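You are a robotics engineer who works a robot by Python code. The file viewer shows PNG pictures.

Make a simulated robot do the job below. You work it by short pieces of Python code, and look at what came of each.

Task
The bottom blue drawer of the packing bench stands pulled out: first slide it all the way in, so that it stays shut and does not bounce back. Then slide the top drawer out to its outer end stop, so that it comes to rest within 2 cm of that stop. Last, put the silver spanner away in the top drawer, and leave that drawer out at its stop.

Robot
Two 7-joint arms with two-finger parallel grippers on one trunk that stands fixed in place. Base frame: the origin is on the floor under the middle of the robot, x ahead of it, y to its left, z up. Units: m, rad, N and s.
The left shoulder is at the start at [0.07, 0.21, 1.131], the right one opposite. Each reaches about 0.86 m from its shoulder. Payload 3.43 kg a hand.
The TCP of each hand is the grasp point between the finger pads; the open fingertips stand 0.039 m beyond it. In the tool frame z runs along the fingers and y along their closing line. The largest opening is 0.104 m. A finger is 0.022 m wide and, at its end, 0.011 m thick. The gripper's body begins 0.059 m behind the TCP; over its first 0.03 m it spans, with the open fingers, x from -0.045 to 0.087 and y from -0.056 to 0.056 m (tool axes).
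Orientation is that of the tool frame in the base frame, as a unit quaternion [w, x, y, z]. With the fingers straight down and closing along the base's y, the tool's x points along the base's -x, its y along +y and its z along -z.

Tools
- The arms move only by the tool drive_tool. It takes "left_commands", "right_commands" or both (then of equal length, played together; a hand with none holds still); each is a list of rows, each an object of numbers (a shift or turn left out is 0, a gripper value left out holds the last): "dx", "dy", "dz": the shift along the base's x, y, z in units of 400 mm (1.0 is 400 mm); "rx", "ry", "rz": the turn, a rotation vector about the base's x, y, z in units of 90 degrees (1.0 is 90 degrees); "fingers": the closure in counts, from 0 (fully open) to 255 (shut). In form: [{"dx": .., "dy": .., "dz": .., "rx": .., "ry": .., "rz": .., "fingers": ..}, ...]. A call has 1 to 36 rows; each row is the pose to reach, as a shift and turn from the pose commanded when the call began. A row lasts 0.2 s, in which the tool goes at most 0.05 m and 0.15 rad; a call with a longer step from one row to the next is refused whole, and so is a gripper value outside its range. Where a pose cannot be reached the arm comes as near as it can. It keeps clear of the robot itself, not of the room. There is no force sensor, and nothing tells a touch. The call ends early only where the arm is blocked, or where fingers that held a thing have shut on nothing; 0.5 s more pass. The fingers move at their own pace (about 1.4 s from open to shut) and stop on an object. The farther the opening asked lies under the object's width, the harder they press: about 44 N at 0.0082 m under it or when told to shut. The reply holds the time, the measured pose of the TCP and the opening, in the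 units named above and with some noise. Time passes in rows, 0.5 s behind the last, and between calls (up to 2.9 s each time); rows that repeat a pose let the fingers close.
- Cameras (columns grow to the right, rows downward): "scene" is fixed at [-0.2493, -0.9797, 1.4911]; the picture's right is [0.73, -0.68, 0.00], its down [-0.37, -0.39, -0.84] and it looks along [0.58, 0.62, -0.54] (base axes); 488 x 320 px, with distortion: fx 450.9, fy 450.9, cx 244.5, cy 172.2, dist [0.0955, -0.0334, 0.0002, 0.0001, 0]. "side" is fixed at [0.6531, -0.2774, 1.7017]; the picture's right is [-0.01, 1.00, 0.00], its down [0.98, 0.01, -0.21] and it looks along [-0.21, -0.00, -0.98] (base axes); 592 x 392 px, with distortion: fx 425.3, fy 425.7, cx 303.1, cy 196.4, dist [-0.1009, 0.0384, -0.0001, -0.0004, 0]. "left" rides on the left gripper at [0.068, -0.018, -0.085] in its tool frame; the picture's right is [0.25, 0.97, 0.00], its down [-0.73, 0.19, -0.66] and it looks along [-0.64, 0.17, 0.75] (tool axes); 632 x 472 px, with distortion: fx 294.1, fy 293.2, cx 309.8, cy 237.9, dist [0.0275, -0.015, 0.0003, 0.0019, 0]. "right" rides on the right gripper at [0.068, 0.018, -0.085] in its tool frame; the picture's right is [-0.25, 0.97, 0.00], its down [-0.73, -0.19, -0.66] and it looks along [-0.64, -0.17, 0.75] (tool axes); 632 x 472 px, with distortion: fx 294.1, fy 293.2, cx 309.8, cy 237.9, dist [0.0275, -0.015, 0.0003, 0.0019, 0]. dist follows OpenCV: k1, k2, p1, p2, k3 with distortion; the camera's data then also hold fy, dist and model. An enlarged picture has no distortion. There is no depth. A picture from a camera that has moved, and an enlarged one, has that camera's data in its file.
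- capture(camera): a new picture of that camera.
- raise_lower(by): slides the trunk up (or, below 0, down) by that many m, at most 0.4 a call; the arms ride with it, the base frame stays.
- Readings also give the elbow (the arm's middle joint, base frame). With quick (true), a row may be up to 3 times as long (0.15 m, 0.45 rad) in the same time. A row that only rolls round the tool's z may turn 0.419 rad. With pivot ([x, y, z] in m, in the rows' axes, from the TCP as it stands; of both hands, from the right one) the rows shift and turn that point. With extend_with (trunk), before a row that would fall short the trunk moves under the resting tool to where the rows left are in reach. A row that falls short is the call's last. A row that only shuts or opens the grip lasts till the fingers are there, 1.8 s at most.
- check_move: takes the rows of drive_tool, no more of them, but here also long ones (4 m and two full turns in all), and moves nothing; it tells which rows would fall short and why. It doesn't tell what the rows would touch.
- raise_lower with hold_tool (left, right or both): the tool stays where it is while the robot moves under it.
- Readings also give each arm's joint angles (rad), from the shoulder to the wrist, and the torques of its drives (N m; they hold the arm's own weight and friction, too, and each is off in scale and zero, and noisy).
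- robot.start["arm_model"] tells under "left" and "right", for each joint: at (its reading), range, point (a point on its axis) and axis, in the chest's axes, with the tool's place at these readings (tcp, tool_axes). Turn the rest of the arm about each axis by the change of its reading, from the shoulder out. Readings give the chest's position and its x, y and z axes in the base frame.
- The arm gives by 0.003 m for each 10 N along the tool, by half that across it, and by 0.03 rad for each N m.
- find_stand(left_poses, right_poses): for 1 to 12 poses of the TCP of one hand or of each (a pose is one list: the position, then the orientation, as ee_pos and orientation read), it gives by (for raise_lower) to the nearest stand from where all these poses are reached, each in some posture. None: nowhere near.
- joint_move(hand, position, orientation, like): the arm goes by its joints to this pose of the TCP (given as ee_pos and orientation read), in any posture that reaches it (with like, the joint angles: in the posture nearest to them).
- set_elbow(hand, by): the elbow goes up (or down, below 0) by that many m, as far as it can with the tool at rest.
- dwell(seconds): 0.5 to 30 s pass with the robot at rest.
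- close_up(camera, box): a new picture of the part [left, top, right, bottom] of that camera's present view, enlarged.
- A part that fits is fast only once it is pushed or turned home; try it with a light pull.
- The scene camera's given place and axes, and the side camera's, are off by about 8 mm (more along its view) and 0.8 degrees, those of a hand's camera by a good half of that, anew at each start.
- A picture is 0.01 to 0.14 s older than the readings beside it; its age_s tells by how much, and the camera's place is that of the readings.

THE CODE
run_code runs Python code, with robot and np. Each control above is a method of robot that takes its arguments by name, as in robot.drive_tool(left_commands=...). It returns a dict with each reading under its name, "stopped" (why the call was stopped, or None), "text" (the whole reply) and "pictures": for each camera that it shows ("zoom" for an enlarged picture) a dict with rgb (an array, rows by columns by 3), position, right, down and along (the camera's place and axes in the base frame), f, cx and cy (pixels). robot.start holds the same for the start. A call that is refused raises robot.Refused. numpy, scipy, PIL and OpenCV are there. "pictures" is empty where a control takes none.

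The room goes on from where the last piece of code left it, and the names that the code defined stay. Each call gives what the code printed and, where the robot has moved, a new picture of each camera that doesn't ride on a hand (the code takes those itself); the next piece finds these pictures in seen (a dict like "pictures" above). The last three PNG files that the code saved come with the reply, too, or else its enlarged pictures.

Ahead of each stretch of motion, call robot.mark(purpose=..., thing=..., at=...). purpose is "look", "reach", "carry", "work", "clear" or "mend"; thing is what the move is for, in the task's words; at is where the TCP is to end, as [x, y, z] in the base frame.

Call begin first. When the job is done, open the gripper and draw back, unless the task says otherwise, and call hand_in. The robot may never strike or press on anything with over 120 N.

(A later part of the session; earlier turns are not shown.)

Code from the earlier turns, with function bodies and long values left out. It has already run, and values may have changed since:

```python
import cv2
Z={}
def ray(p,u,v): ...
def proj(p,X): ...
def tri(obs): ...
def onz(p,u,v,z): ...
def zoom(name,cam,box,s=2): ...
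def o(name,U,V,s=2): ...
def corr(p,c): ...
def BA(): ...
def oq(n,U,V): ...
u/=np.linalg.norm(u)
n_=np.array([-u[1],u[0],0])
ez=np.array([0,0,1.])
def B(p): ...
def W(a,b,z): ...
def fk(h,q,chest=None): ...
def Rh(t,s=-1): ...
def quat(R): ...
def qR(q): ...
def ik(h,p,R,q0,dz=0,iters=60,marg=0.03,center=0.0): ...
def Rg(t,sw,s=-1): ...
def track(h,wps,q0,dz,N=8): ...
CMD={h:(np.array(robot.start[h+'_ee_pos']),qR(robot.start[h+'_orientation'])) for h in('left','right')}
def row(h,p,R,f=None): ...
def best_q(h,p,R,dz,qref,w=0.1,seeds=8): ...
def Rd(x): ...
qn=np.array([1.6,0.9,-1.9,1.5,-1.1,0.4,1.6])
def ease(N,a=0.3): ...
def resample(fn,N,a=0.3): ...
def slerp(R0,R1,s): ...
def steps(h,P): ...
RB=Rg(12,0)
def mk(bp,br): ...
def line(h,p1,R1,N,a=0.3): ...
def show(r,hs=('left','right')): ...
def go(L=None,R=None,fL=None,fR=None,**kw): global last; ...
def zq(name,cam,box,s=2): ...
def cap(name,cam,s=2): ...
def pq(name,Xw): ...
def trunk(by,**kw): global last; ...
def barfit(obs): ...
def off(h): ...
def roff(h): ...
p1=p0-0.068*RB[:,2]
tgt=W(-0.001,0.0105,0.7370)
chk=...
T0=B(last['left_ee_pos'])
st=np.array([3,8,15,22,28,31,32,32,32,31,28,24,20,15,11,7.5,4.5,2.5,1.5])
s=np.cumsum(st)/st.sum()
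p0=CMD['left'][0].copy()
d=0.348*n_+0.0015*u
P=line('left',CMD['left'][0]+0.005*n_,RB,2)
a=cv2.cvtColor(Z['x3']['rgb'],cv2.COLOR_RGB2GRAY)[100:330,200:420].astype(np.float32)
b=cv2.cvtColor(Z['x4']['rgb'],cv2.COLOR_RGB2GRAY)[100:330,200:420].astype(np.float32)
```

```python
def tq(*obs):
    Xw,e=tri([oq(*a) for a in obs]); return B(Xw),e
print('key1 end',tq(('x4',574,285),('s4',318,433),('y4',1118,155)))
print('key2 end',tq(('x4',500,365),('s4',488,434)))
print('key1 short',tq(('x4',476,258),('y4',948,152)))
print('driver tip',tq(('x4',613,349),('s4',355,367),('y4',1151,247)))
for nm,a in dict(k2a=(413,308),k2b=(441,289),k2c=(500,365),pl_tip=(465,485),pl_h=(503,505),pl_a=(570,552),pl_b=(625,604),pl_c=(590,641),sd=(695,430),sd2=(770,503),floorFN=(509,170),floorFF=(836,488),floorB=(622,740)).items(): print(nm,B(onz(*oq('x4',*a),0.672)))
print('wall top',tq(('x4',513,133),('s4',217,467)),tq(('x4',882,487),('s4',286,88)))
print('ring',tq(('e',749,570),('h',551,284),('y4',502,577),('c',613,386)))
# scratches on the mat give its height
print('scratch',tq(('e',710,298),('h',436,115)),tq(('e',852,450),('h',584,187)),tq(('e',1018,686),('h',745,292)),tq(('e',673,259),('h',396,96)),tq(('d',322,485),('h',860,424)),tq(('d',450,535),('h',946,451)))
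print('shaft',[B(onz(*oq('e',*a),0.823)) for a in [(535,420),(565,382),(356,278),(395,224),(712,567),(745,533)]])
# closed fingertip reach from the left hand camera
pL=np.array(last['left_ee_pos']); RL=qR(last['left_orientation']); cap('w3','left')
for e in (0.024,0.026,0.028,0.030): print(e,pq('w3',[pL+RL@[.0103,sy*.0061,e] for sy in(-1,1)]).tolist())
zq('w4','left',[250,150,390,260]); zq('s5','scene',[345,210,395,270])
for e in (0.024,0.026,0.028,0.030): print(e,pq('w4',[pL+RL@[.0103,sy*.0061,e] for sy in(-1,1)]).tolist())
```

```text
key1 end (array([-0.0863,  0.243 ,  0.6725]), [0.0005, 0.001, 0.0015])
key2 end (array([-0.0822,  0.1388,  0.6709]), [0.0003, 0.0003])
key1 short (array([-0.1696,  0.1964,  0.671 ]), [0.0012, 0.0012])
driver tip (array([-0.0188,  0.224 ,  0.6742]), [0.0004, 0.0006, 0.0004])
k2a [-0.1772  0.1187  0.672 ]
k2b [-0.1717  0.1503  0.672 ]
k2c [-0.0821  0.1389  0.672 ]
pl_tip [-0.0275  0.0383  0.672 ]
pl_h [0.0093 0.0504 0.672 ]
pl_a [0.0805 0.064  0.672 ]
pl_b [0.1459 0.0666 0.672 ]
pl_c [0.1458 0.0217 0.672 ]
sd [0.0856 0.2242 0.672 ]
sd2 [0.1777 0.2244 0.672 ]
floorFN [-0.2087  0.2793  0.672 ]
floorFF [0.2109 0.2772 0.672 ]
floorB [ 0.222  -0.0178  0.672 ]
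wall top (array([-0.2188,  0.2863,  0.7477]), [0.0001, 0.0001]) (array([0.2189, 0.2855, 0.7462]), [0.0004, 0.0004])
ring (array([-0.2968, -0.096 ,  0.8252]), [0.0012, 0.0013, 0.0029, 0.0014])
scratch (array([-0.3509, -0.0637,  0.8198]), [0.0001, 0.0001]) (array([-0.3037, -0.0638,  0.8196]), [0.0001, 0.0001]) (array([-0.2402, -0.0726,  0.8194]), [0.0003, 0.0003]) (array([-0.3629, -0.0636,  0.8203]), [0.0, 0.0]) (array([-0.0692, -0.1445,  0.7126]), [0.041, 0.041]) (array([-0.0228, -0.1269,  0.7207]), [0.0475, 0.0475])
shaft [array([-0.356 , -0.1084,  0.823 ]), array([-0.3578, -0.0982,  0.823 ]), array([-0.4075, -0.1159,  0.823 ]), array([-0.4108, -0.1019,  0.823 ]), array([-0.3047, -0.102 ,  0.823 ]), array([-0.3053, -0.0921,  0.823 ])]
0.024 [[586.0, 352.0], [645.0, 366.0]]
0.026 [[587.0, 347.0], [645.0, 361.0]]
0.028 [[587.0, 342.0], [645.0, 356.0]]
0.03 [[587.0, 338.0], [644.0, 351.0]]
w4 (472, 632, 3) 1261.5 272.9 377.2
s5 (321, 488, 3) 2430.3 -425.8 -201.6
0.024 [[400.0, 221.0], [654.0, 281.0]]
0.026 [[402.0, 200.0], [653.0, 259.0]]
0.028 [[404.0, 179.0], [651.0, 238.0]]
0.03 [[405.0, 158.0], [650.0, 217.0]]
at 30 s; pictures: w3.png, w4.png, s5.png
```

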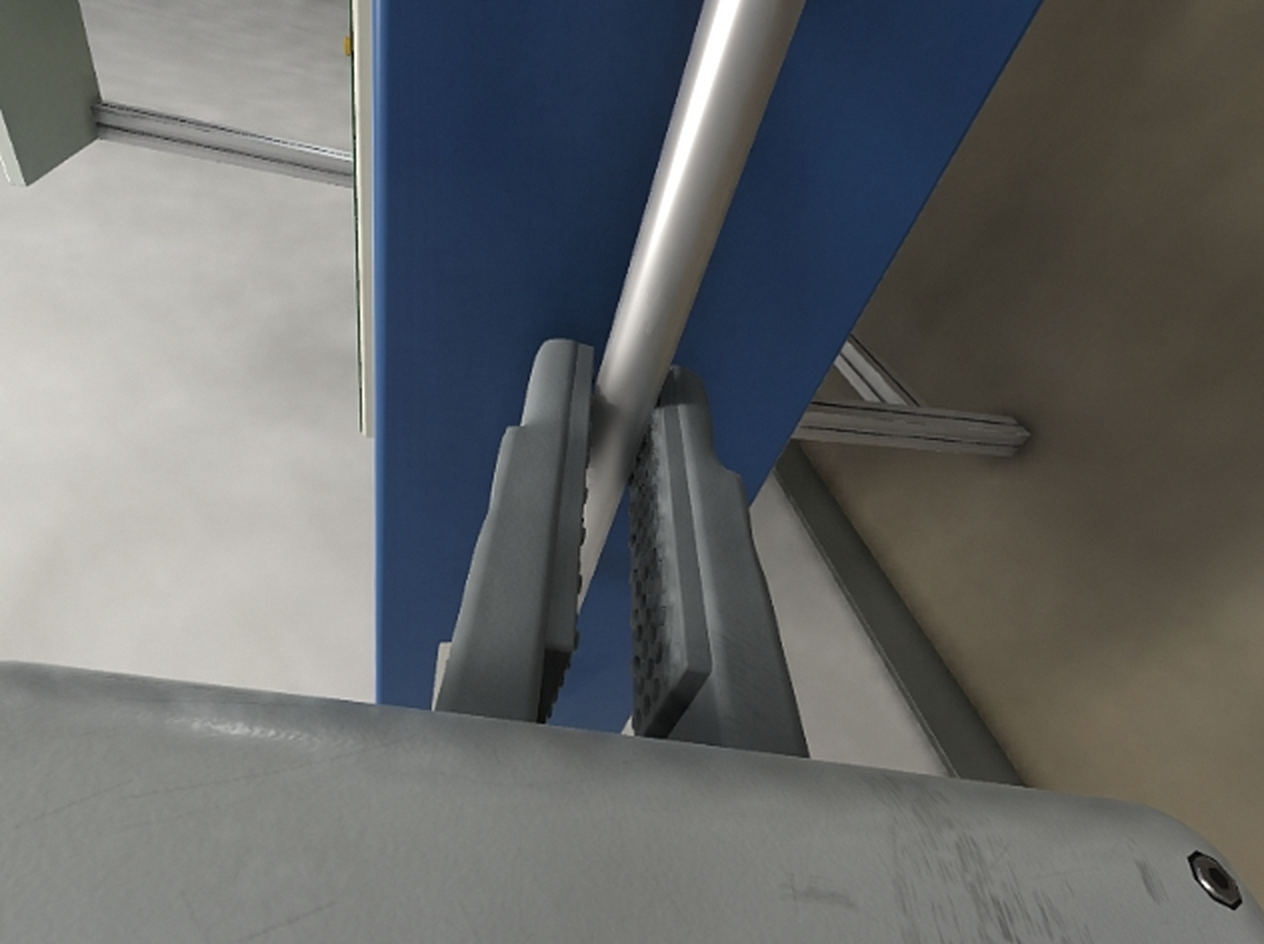

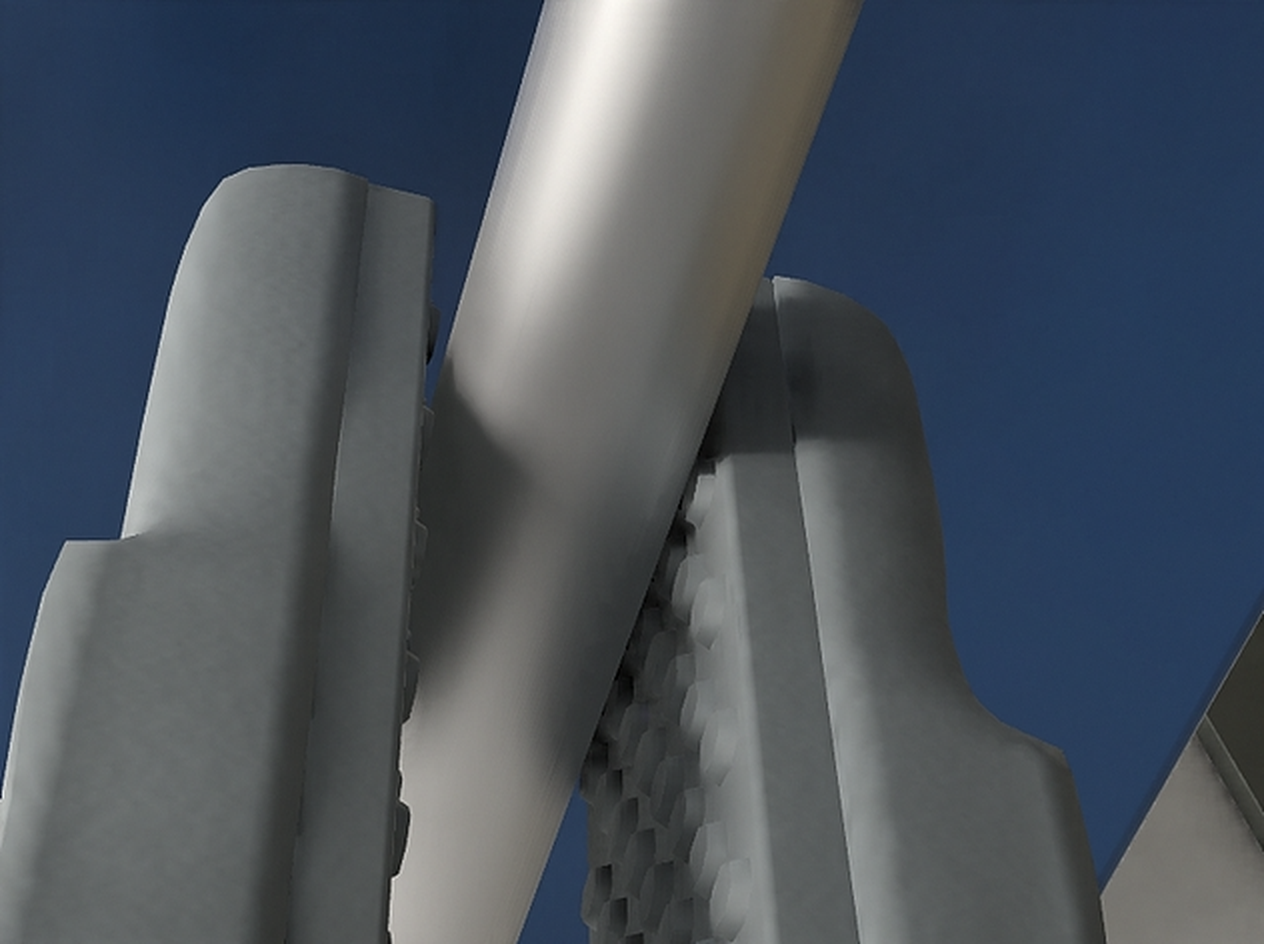

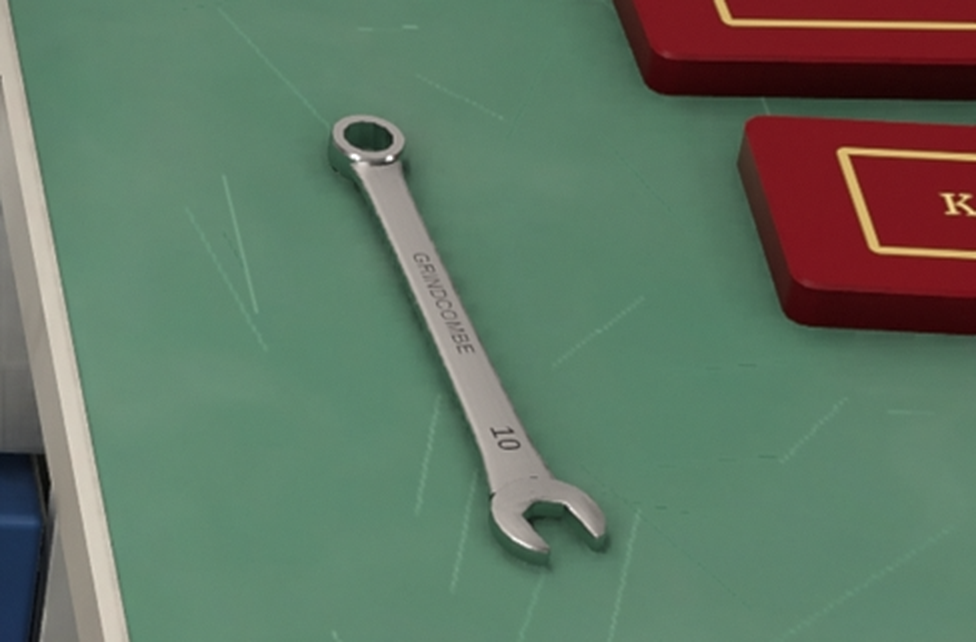

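```python
SP=W(-0.361,-0.1037,0.823); spd=np.cos(np.radians(6.3))*u+np.sin(np.radians(6.3))*n_; RS=Rd(-spd)
def xy(p,z): return np.array([p[0],p[1],z])
base=[row('right',xy(SP,z),RS) for z in (0.90,0.845,0.885)]
print(robot.check_move(right_commands=base)['text'])
for a,b in ((-0.12,0.075),(-0.10,0.085),(-0.07,0.09),(0.01,0.15)):
    for z in (0.86,0.89,0.92,0.95):
        print(a,b,z,robot.check_move(right_commands=base+[row('right',W(a,b,z),RS)])['text'][:130])
qr=np.array(last['right_joint angles']); dzn=last['chest position'][2]-1.1304; ch=np.array(last['chest position'])
qh=best_q('right',xy(SP,0.91),RS,dzn,qn,seeds=1)[0][1]; print(qh.round(2))
for s in np.linspace(0,1,9):
    p,RR,pts,_=fk('right',qr*(1-s)+qh*s,ch); print(round(s,2),B(p),RR[:,2].round(2),B(pts[3]))
```

```text
every row is in reach
-0.12 0.075 0.86 every row is in reach
-0.12 0.075 0.89 every row is in reach
-0.12 0.075 0.92 every row is in reach
-0.12 0.075 0.95 every row is in reach
-0.1 0.085 0.86 right hand would fall short: row 4 (row 4: joint 1, 2 at its end (1 is at the shoulder); short by 0.005 m and 0.0 rad; another pos
-0.1 0.085 0.89 every row is in reach
-0.1 0.085 0.92 every row is in reach
-0.1 0.085 0.95 right hand would fall short: row 4 (row 4: joint 2, 5 at its end (1 is at the shoulder); short by 0.011 m and 0.0 rad; another pos
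-0.07 0.09 0.86 right hand would fall short: row 4 (row 4: joint 1, 2 at its end (1 is at the shoulder); short by 0.043 m and 0.0 rad; another pos
-0.07 0.09 0.89 right hand would fall short: row 4 (row 4: joint 1, 2 at its end (1 is at the shoulder); short by 0.038 m and 0.0 rad; another pos
-0.07 0.09 0.92 right hand would fall short: row 4 (row 4: joint 1, 2, 5 at its end (1 is at the shoulder); short by 0.037 m and 0.0 rad; another 
-0.07 0.09 0.95 right hand would fall short: row 4 (row 4: joint 2, 5 at its end (1 is at the shoulder); short by 0.051 m and 0.0 rad; another pos
0.01 0.15 0.86 right hand would fall short: row 4 (row 4: joint 1, 2 at its end (1 is at the shoulder); short by 0.139 m and 0.0 rad; another pos
0.01 0.15 0.89 right hand would fall short: row 4 (row 4: joint 1, 2 at its end (1 is at the shoulder); short by 0.133 m and 0.0 rad; another pos
0.01 0.15 0.92 right hand would fall short: row 4 (row 4: joint 1, 2, 5 at its end (1 is at the shoulder); short by 0.132 m and 0.0 rad; another 
0.01 0.15 0.95 right hand would fall short: row 4 (row 4: joint 2, 5 at its end (1 is at the shoulder); short by 0.141 m and 0.0 rad; another pos
[ 2.1   0.84 -2.54  0.87 -1.37  0.62  0.59]
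0.0 [-0.338   0.125   0.9709] [ 0.  0. -1.] [-0.5528  0.2126  1.2971]
0.12 [-0.3965  0.0856  0.9538] [ 0.08  0.15 -0.99] [-0.6207  0.2255  1.2492]
0.25 [-0.431   0.0679  0.9049] [ 0.14  0.31 -0.94] [-0.6573  0.2251  1.1842]
0.38 [-0.4298  0.063   0.8425] [ 0.14  0.45 -0.88] [-0.6593  0.2093  1.1194]
0.5 [-0.4012  0.0612  0.788 ] [ 0.1   0.54 -0.83] [-0.6304  0.1815  1.0719]
0.62 [-0.365   0.0511  0.7563] [ 0.02  0.56 -0.83] [-0.5803  0.1493  1.0538]
0.75 [-0.3399  0.0202  0.7574] [-0.05  0.47 -0.88] [-0.5217  0.1224  1.0702]
0.88 [-0.3361 -0.0373  0.8035] [-0.06  0.28 -0.96] [-0.4674  0.11    1.1185]
1.0 [-0.3585 -0.1079  0.91  ] [ 0. -0. -1.] [-0.4278  0.1198  1.1901]
at 30 s; pictures: scene, side
```

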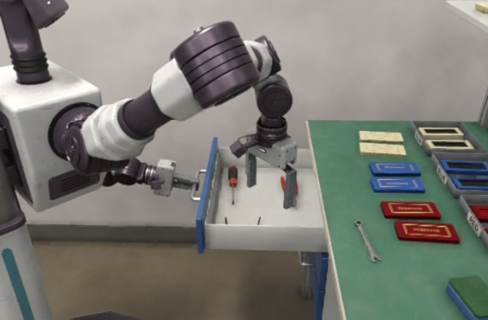

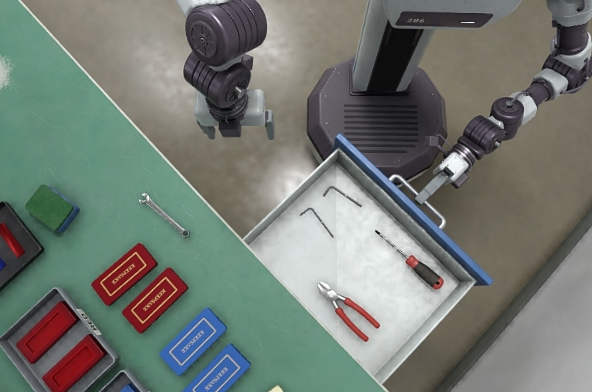

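```python
def bez(pts,R0,R1):
    pts=[np.array(p,float) for p in pts]
    def fn(s):
        a=pts
        while len(a)>1: a=[a[i]*(1-s)+a[i+1]*s for i in range(len(a)-1)]
        return a[0],slerp(R0,R1,np.sin(s*np.pi/2))
    return fn
N=13
p0,R0=CMD['right']; hov=xy(SP,0.875)
PR=resample(bez([p0,xy(SP,0.94),hov],R0,RS),N,a=0.4)
pl=CMD['left'][0]; PL=[(pl,RB)]*4+line('left',pl-0.075*RB[:,2],RB,N-4,a=0.45)
print(steps('right',PR))
chk=robot.check_move(left_commands=[row('left',*a) for a in PL],right_commands=[row('right',*a) for a in PR])['text']; print(chk); assert 'every row' in chk
robot.mark(purpose='reach',thing='silver spanner',at=[float(v) for v in hov])
go(PL,PR,fL=140,fR=186)
cap('h1','right'); zq('h2','right',[220,120,420,270]); zq('h3','scene',[330,195,405,270])
pR=np.array(last['right_ee_pos']); RR=qR(last['right_orientation']); w=last['right_gripper_width']
for e in (0.027,0.029,0.031):
    for nm in ('h2','h3'): print(e,nm,pq(nm,[pR+RR@[sx*.0103,sy*w/2,e] for sy in(1,-1) for sx in (1,-1)]).tolist())
```

```text
(np.float64(0.028783761900534773), 0.11047701100822022)
every row is in reach
t 33.3 stopped None chest [0.0033, -0.0, 1.0843]
left B [0.0009 0.4385 0.7527] err mm [ 0.3  2.3 -1. ] rot [0.14 0.23 0.32] w 0.0469 
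 q [-0.115, 0.773, -0.801, 2.274, 0.115, -0.298, 1.988] tau [4.84, 6.91, 2.58, 6.77, 1.17, 1.29, 0.03] elb [0.045  0.9339 0.817 ]
right B [-0.3628 -0.1018  0.8737] err mm [-1.8  1.9 -1.3] rot [-0.05  0.36  0.27] w 0.0274 
 q [-0.895, 2.375, 0.072, 1.168, -0.766, 0.787, 1.04] tau [16.84, 9.34, 2.87, -4.88, -0.07, -0.03, 0.01] elb [-0.4259  0.1357  1.2228]
h2 (472, 632, 3) 926.3 284.7 370.9
h3 (321, 488, 3) 1943.1 -280.7 -97.2
0.027 h2 [[806.0, 201.0], [859.0, 477.0], [379.0, 306.0], [472.0, 562.0]]
0.027 h3 [[448.0, 354.0], [424.0, 305.0], [550.0, 349.0], [525.0, 300.0]]
0.029 h2 [[803.0, 187.0], [855.0, 461.0], [381.0, 291.0], [473.0, 546.0]]
0.029 h3 [[447.0, 360.0], [423.0, 311.0], [549.0, 355.0], [524.0, 306.0]]
0.031 h2 [[800.0, 173.0], [852.0, 446.0], [383.0, 276.0], [474.0, 530.0]]
0.031 h3 [[446.0, 366.0], [422.0, 317.0], [548.0, 361.0], [523.0, 312.0]]
at 33 s; pictures: scene, side, h1.png, h2.png, h3.png
```

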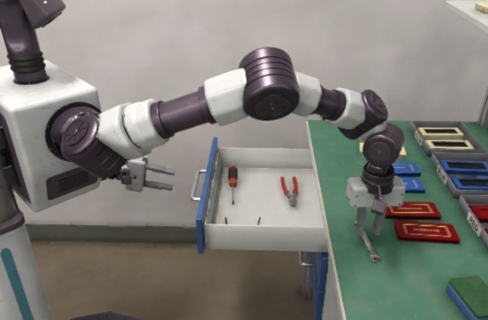

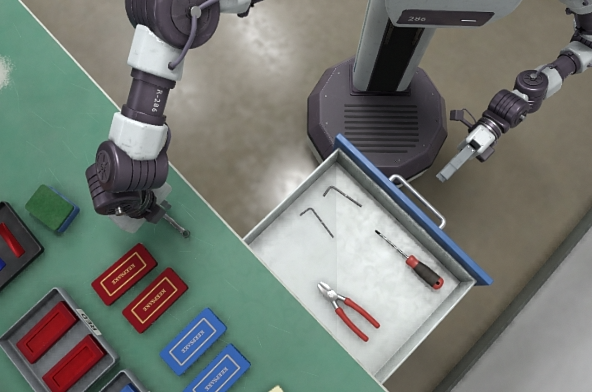

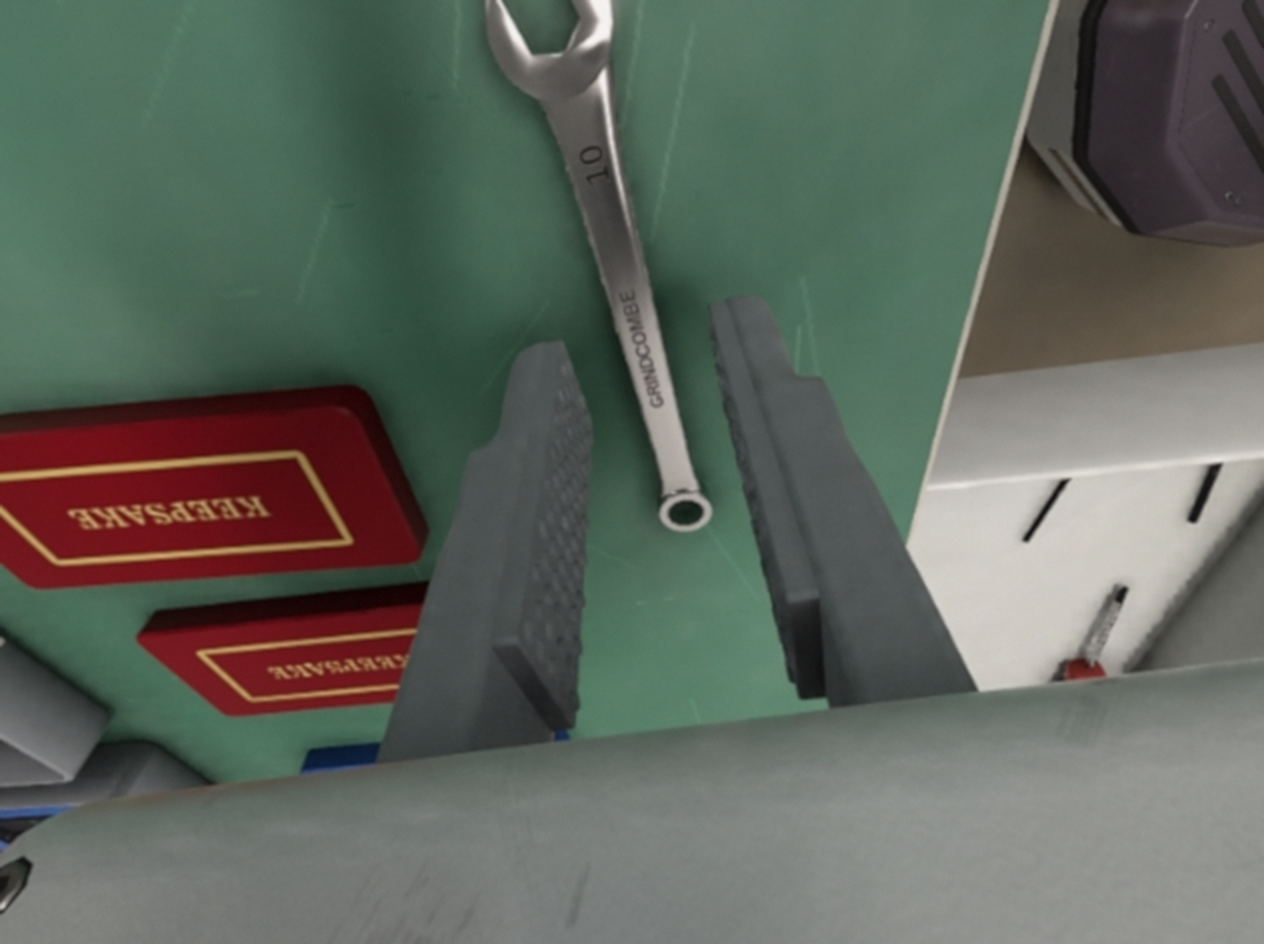

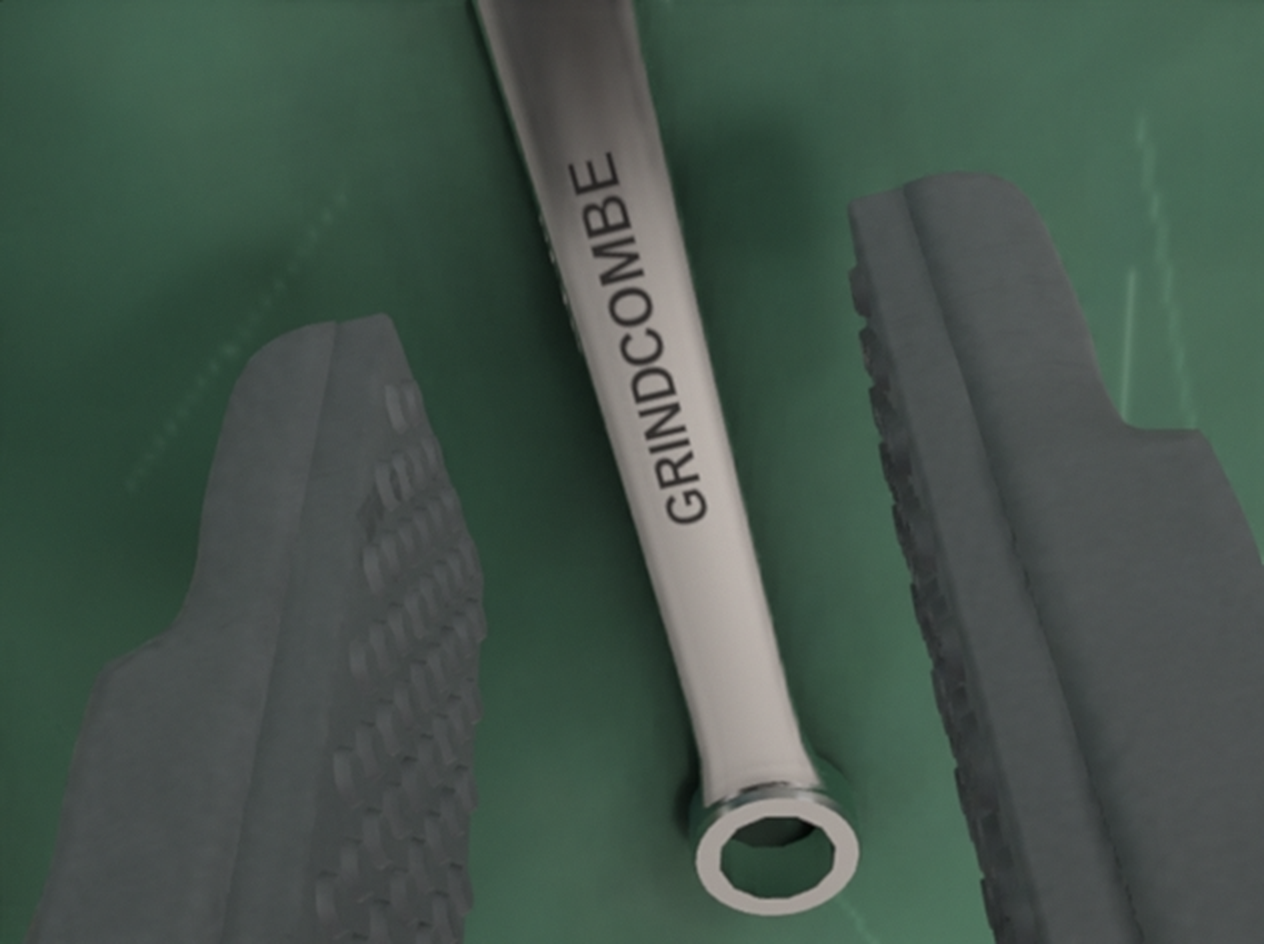

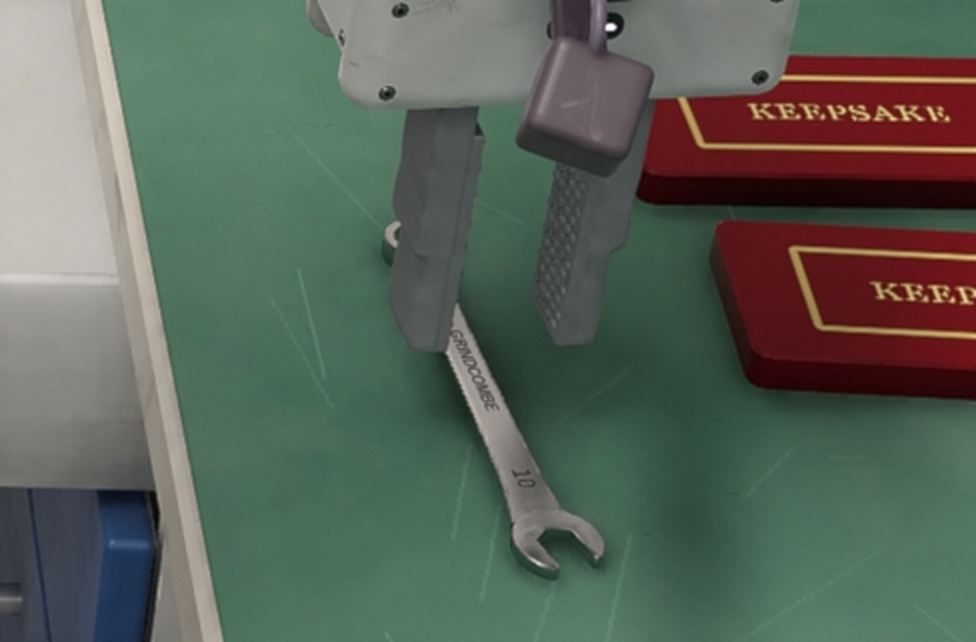

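```python
print('ring',tq(('e',749,570),('h2',777,856)),tq(('h',551,284),('h2',777,856)))
print('scr',tq(('e',710,298),('h2',1133,268)),tq(('e',673,259),('h2',1141,115)),tq(('e',710,298),('h3',299,270)))
print('G',tq(('e',615,456),('h2',686,512)),'E',tq(('e',512,370),('h2',594,175)),'10',tq(('e',420,290),('h1',595,165)),tq(('e',420,290),('h3',523,480)))
print('tips',tq(('h2',850,205),('h3',445,351)),tq(('h2',387,314),('h3',556,344)))
cl=[onz(*oq(*a),0.8232) for a in [('h1',588,165),('h2',556,0),('h2',633,300),('h2',712,600),('h2',753,760)]]
print([B(c) for c in cl]); print([(RR.T@(c-pR)).round(4) for c in cl])
print([(RR.T@(onz(*oq(*a),pR[2]-0.027)-pR)).round(4) for a in (('h2',850,205),('h2',387,314),('h2',483,575))])
```

```text
ring (array([-0.298 , -0.0954,  0.8257]), [0.0011, 0.0011]) (array([-0.2988, -0.0949,  0.8273]), [0.0008, 0.0008])
scr (array([-0.3516, -0.0628,  0.8186]), [0.001, 0.001]) (array([-0.364 , -0.0628,  0.8185]), [0.001, 0.001]) (array([-0.3409, -0.0587,  0.8473]), [0.0029, 0.0029])
G (array([-0.3375, -0.1   ,  0.8239]), [0.001, 0.001]) E (array([-0.3678, -0.1037,  0.8236]), [0.001, 0.001]) 10 (array([-0.3957, -0.1066,  0.8229]), [0.001, 0.001]) (array([-0.3958, -0.1078,  0.8228]), [0.0002, 0.0002])
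tips (array([-0.3757, -0.0874,  0.8492]), [0.0007, 0.0007]) (array([-0.3728, -0.1164,  0.8498]), [0.0009, 0.0009])
[array([-0.3961, -0.107 ,  0.8232]), array([-0.3807, -0.1037,  0.8232]), array([-0.3573, -0.1011,  0.8232]), array([-0.3278, -0.0977,  0.8232]), array([-0.3086, -0.0956,  0.8232])]
[array([ 0.0335, -0.0017,  0.0506]), array([ 0.0178, -0.0001,  0.0506]), array([-0.0057, -0.0002,  0.0505]), array([-0.0355, -0.0002,  0.0503]), array([-0.0548, -0.0004,  0.0503])]
[array([0.0093, 0.0162, 0.0271]), array([ 0.0096, -0.0134,  0.027 ]), array([-0.0115, -0.0133,  0.0269])]
at 33 s; pictures: none, as the robot has not moved
```

```python
g=CMD['right'][0]-0.0315*ez-0.0013*RS[:,1]
robot.mark(purpose='reach',thing='silver spanner',at=[float(v) for v in g])
P=line('right',g,RS,4,a=0.45)
go(R=P+[P[-1]],fR=[186,186,186,200,255])
cap('g1','right'); zq('g2','right',[220,120,420,270]); zq('g3','scene',[340,210,400,270])
```

```text
t 35.4 stopped None chest [0.0034, -0.0, 1.0842]
right B [-0.362  -0.102   0.8429] err mm [-1.1  3.  -0.6] rot [0.26 0.25 0.27] w 0.0107 
 q [-0.97, 2.351, 0.108, 1.154, -0.723, 0.749, 1.061] tau [16.0, 8.59, 2.72, -4.48, -0.03, 0.2, 0.04] elb [-0.4281  0.1278  1.2021]
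g2 (472, 632, 3) 926.3 284.7 370.9
g3 (321, 488, 3) 2430.3 -425.8 -201.6
at 35 s; pictures: scene, side, g1.png, g2.png, g3.png
```

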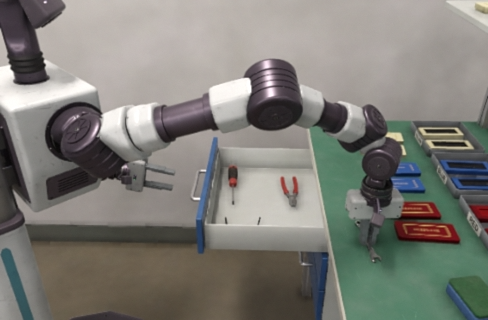

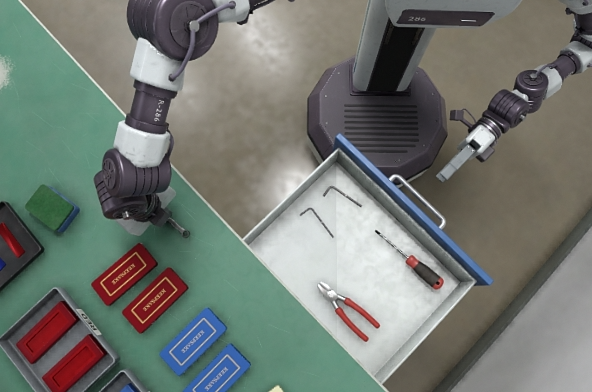

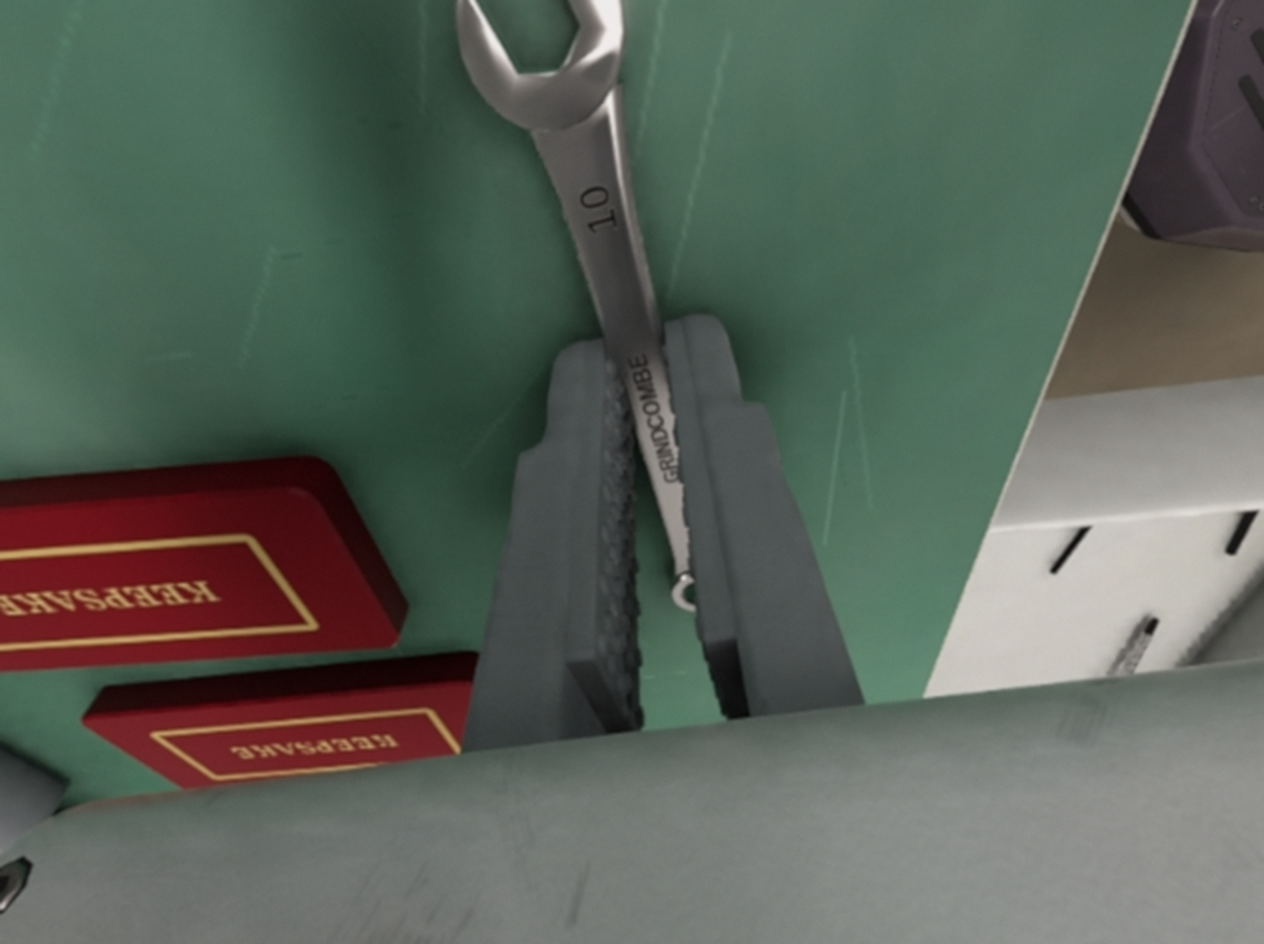

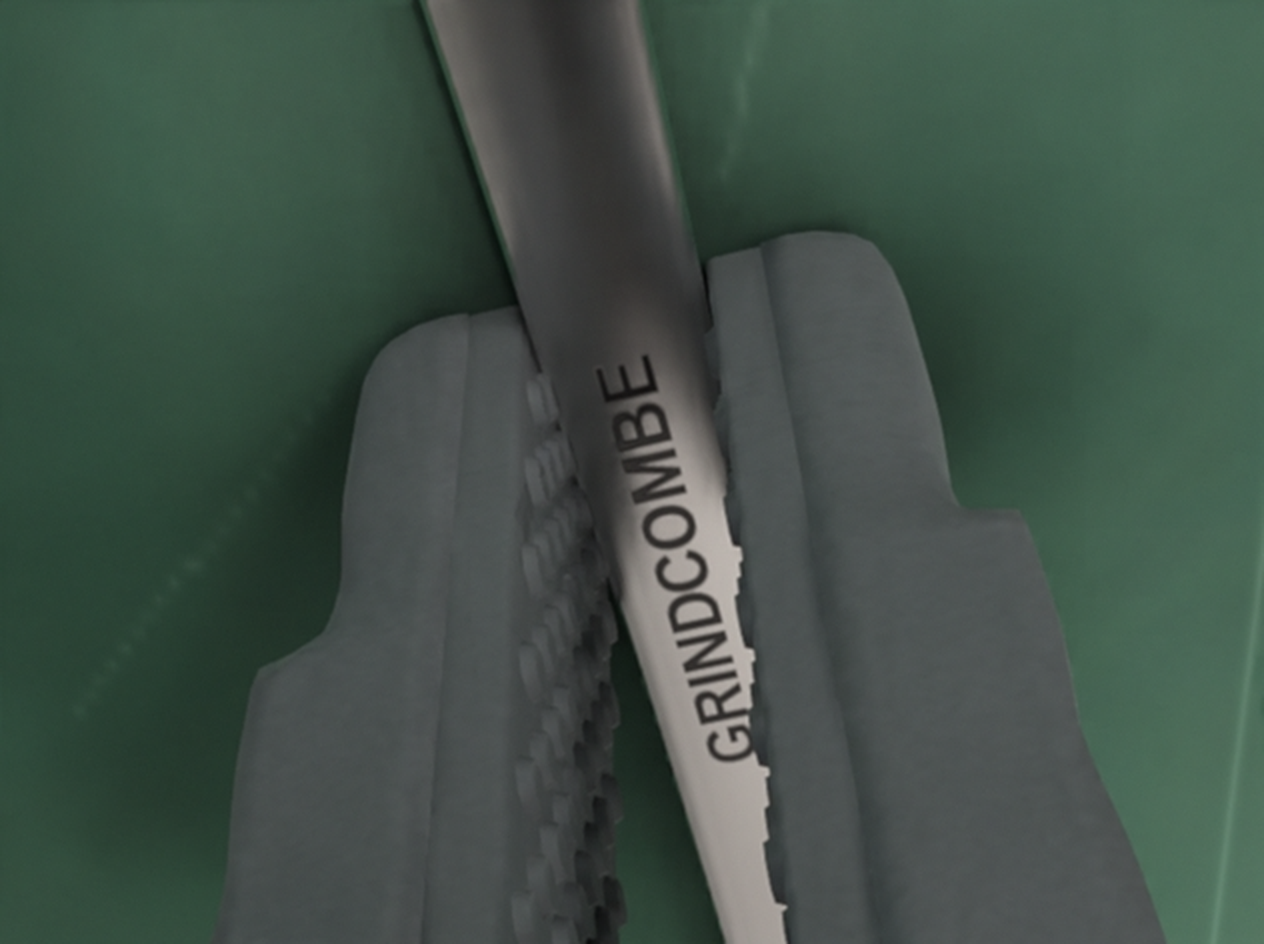

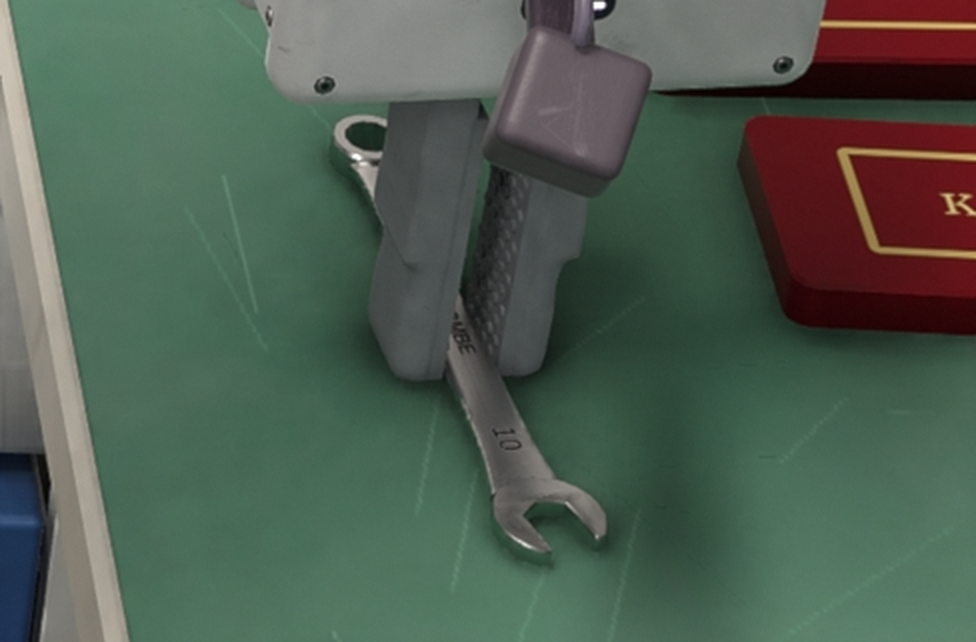

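```python
ZG=last['right_ee_pos'][2]
RP=Rd(-u); p0=CMD['right'][0]; over=W(-0.117,0.071,0.895)
PR=resample(bez([p0,xy(p0,0.93),W(-0.16,-0.10,0.90),over],RS,RP),15,a=0.4)
print(steps('right',PR),[B(a[0]).round(3).tolist() for a in PR])
chk=robot.check_move(right_commands=[row('right',*a) for a in PR]+[row('right',over-0.03*ez,RP)])['text']; print(chk); assert 'every row' in chk
robot.mark(purpose='carry',thing='silver spanner',at=[float(v) for v in over])
go(R=PR)
cap('c1','right'); zq('c2','scene',[230,140,350,260]); zq('c3','side',[220,150,420,340])
```

```text
(np.float64(0.03527578889121224), 0.01767771783838617) [[-0.361, -0.105, 0.846], [-0.359, -0.105, 0.856], [-0.351, -0.104, 0.872], [-0.332, -0.102, 0.887], [-0.303, -0.096, 0.898], [-0.27, -0.087, 0.902], [-0.238, -0.073, 0.904], [-0.207, -0.056, 0.904], [-0.179, -0.034, 0.902], [-0.156, -0.009, 0.9], [-0.138, 0.018, 0.898], [-0.127, 0.041, 0.896], [-0.12, 0.059, 0.895], [-0.118, 0.068, 0.895], [-0.117, 0.071, 0.895]]
every row is in reach
t 38.8 stopped None chest [0.003, -0.0002, 1.083]
right B [-0.1179  0.072   0.8941] err mm [-0.9  1.  -0.9] rot [ 0.23  0.34 -0.09] w 0.0107 
 q [-1.056, 2.555, 0.915, 1.543, -1.229, 0.436, 1.674] tau [19.7, 2.57, 6.15, -2.73, -0.01, -0.07, 0.01] elb [-0.3376  0.145   1.2206]
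c2 (321, 488, 3) 1209.9 122.5 86.3
c3 (393, 592, 3) 865.2 260.5 95.0
at 39 s; pictures: scene, side, c1.png, c2.png, c3.png
```

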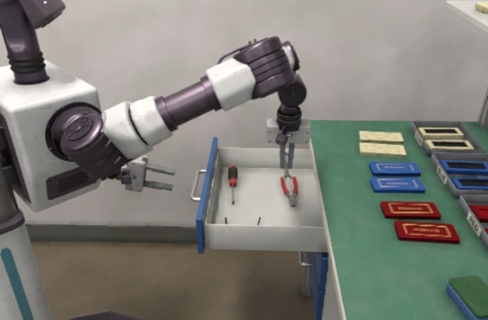

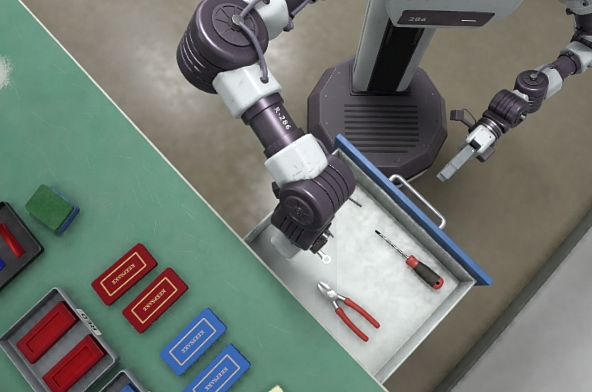

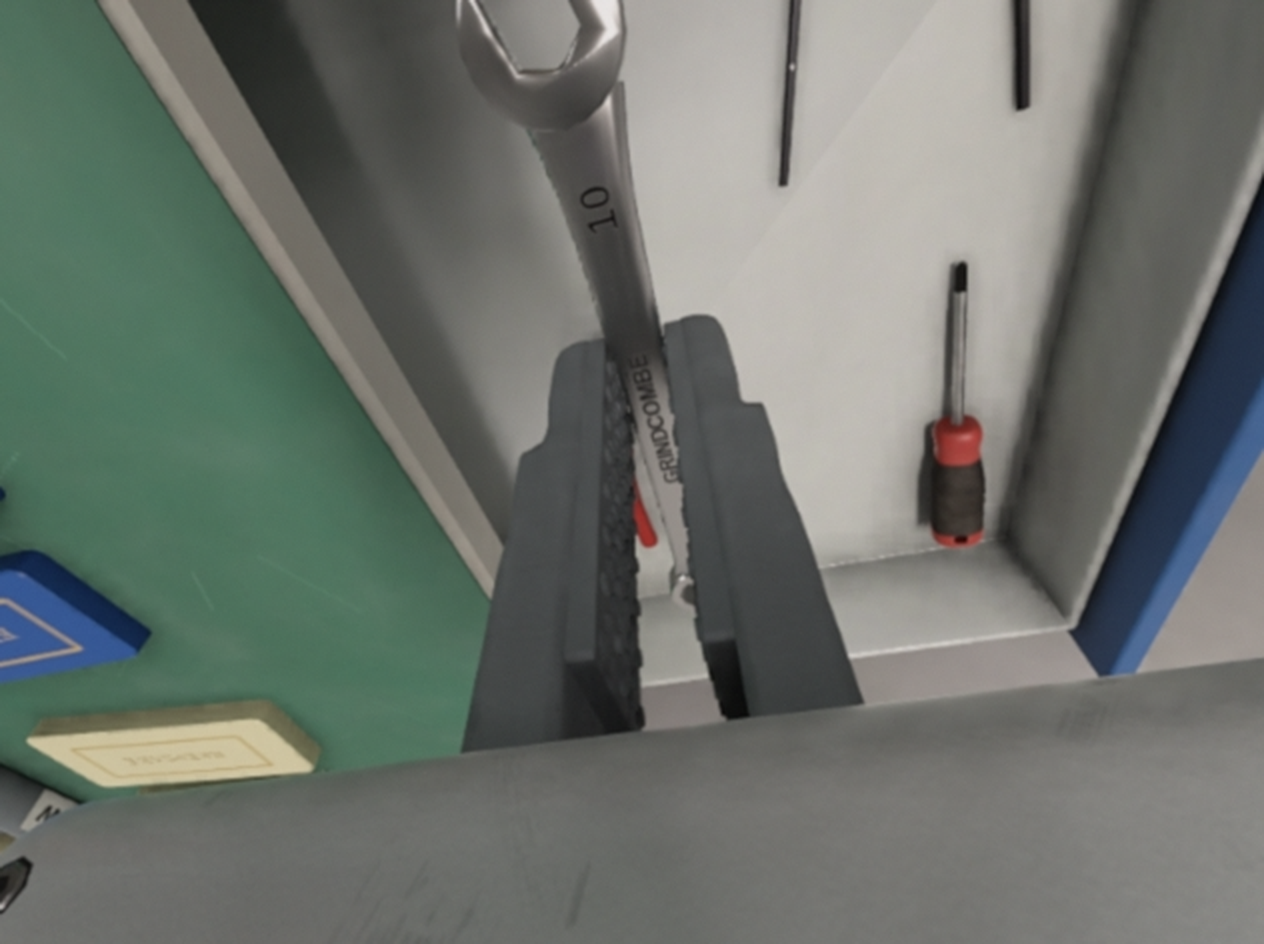

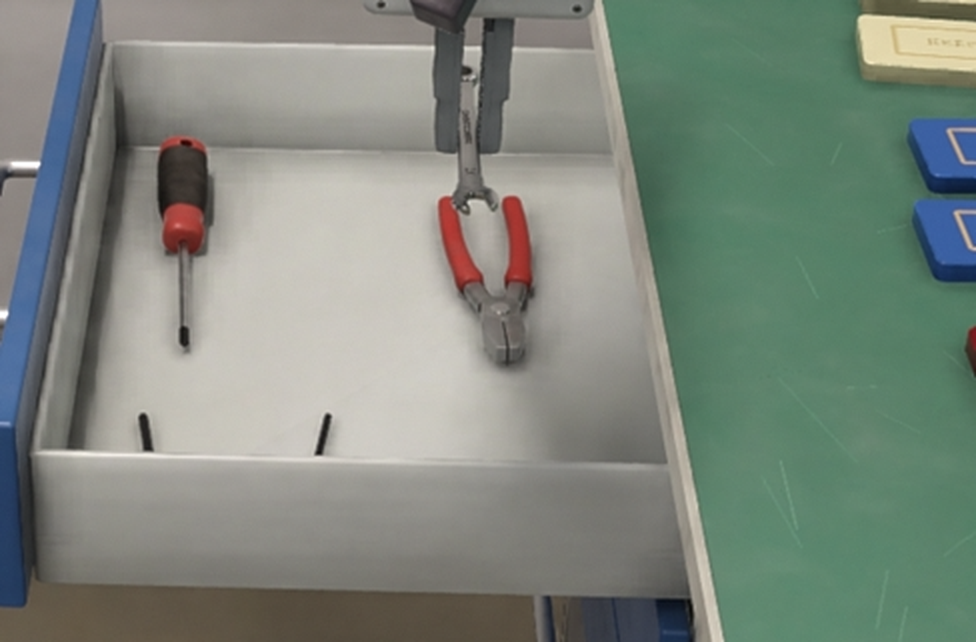

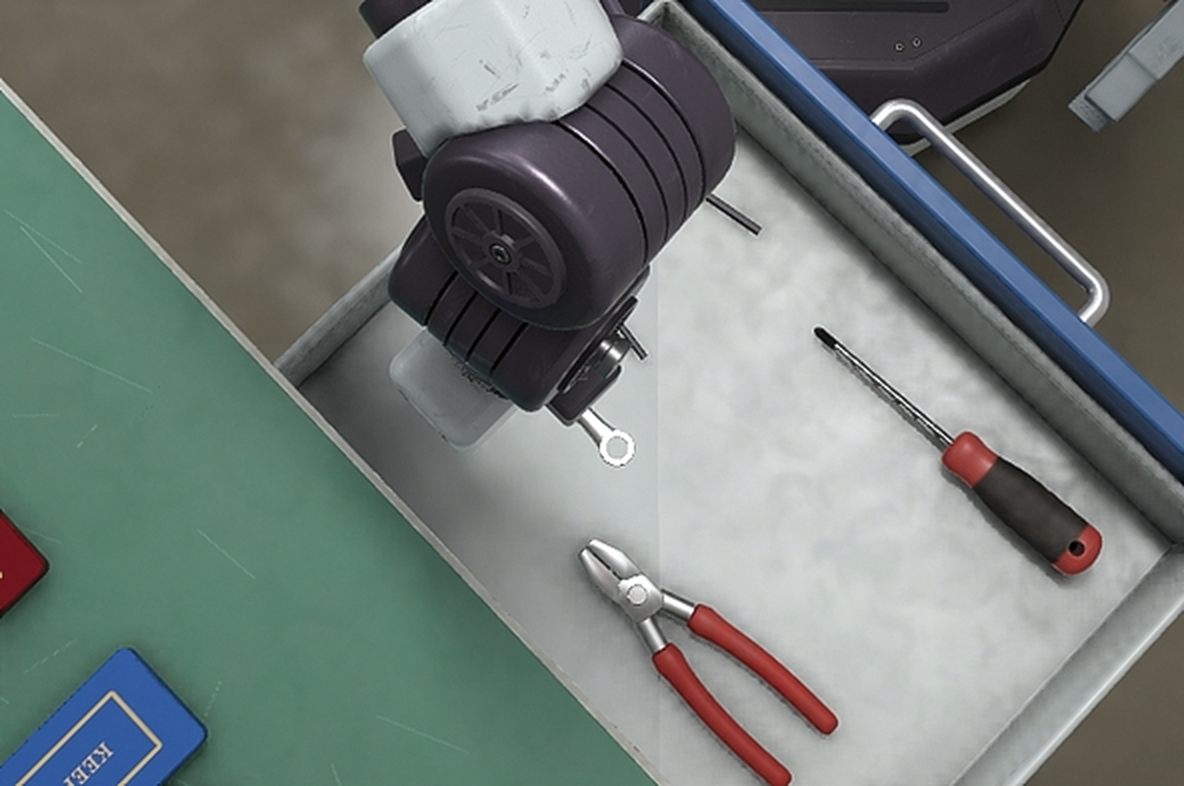

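```python
print('keys',tq(('x4',574,285),('c1',1022,107),('c2',143,416)),tq(('x4',500,365),('c1',783,184),('c2',328,416)))
robot.mark(purpose='carry',thing='silver spanner',at=[float(v) for v in W(-0.118,0.072,0.709)])
trunk(-0.185)
cap('d1','right'); zq('d2','scene',[230,150,350,270]); zq('d3','side',[220,150,420,340])
```

```text
keys (array([-0.087 ,  0.2429,  0.6726]), [0.0008, 0.0012, 0.0007]) (array([-0.0826,  0.1394,  0.6719]), [0.0006, 0.0016, 0.0012])
t 41.7 stopped None chest [0.0026, 0.0, 0.899]
left B [0.0016 0.4385 0.5683] err mm [ 1.   2.3 -1.4] rot [0.14 0.23 0.32] w 0.0469 
 q [-0.103, 0.782, -0.822, 2.274, 0.131, -0.3, 1.99] tau [4.85, 6.57, 2.36, 6.55, 1.12, 1.37, 0.01] elb [0.0487 0.9282 0.6294]
right B [-0.1182  0.0724  0.7109] err mm [-1.2  1.4 -0.1] rot [0.23 0.34 0.06] w 0.0107 
 q [-1.059, 2.555, 0.922, 1.539, -1.234, 0.435, 1.67] tau [19.24, 3.1, 6.25, -3.13, 0.03, -0.07, 0.04] elb [-0.3366  0.1431  1.035 ]
d2 (321, 488, 3) 1210.8 122.5 59.5
d3 (393, 592, 3) 865.2 260.5 95.0
at 42 s; pictures: scene, side, d1.png, d2.png, d3.png
```

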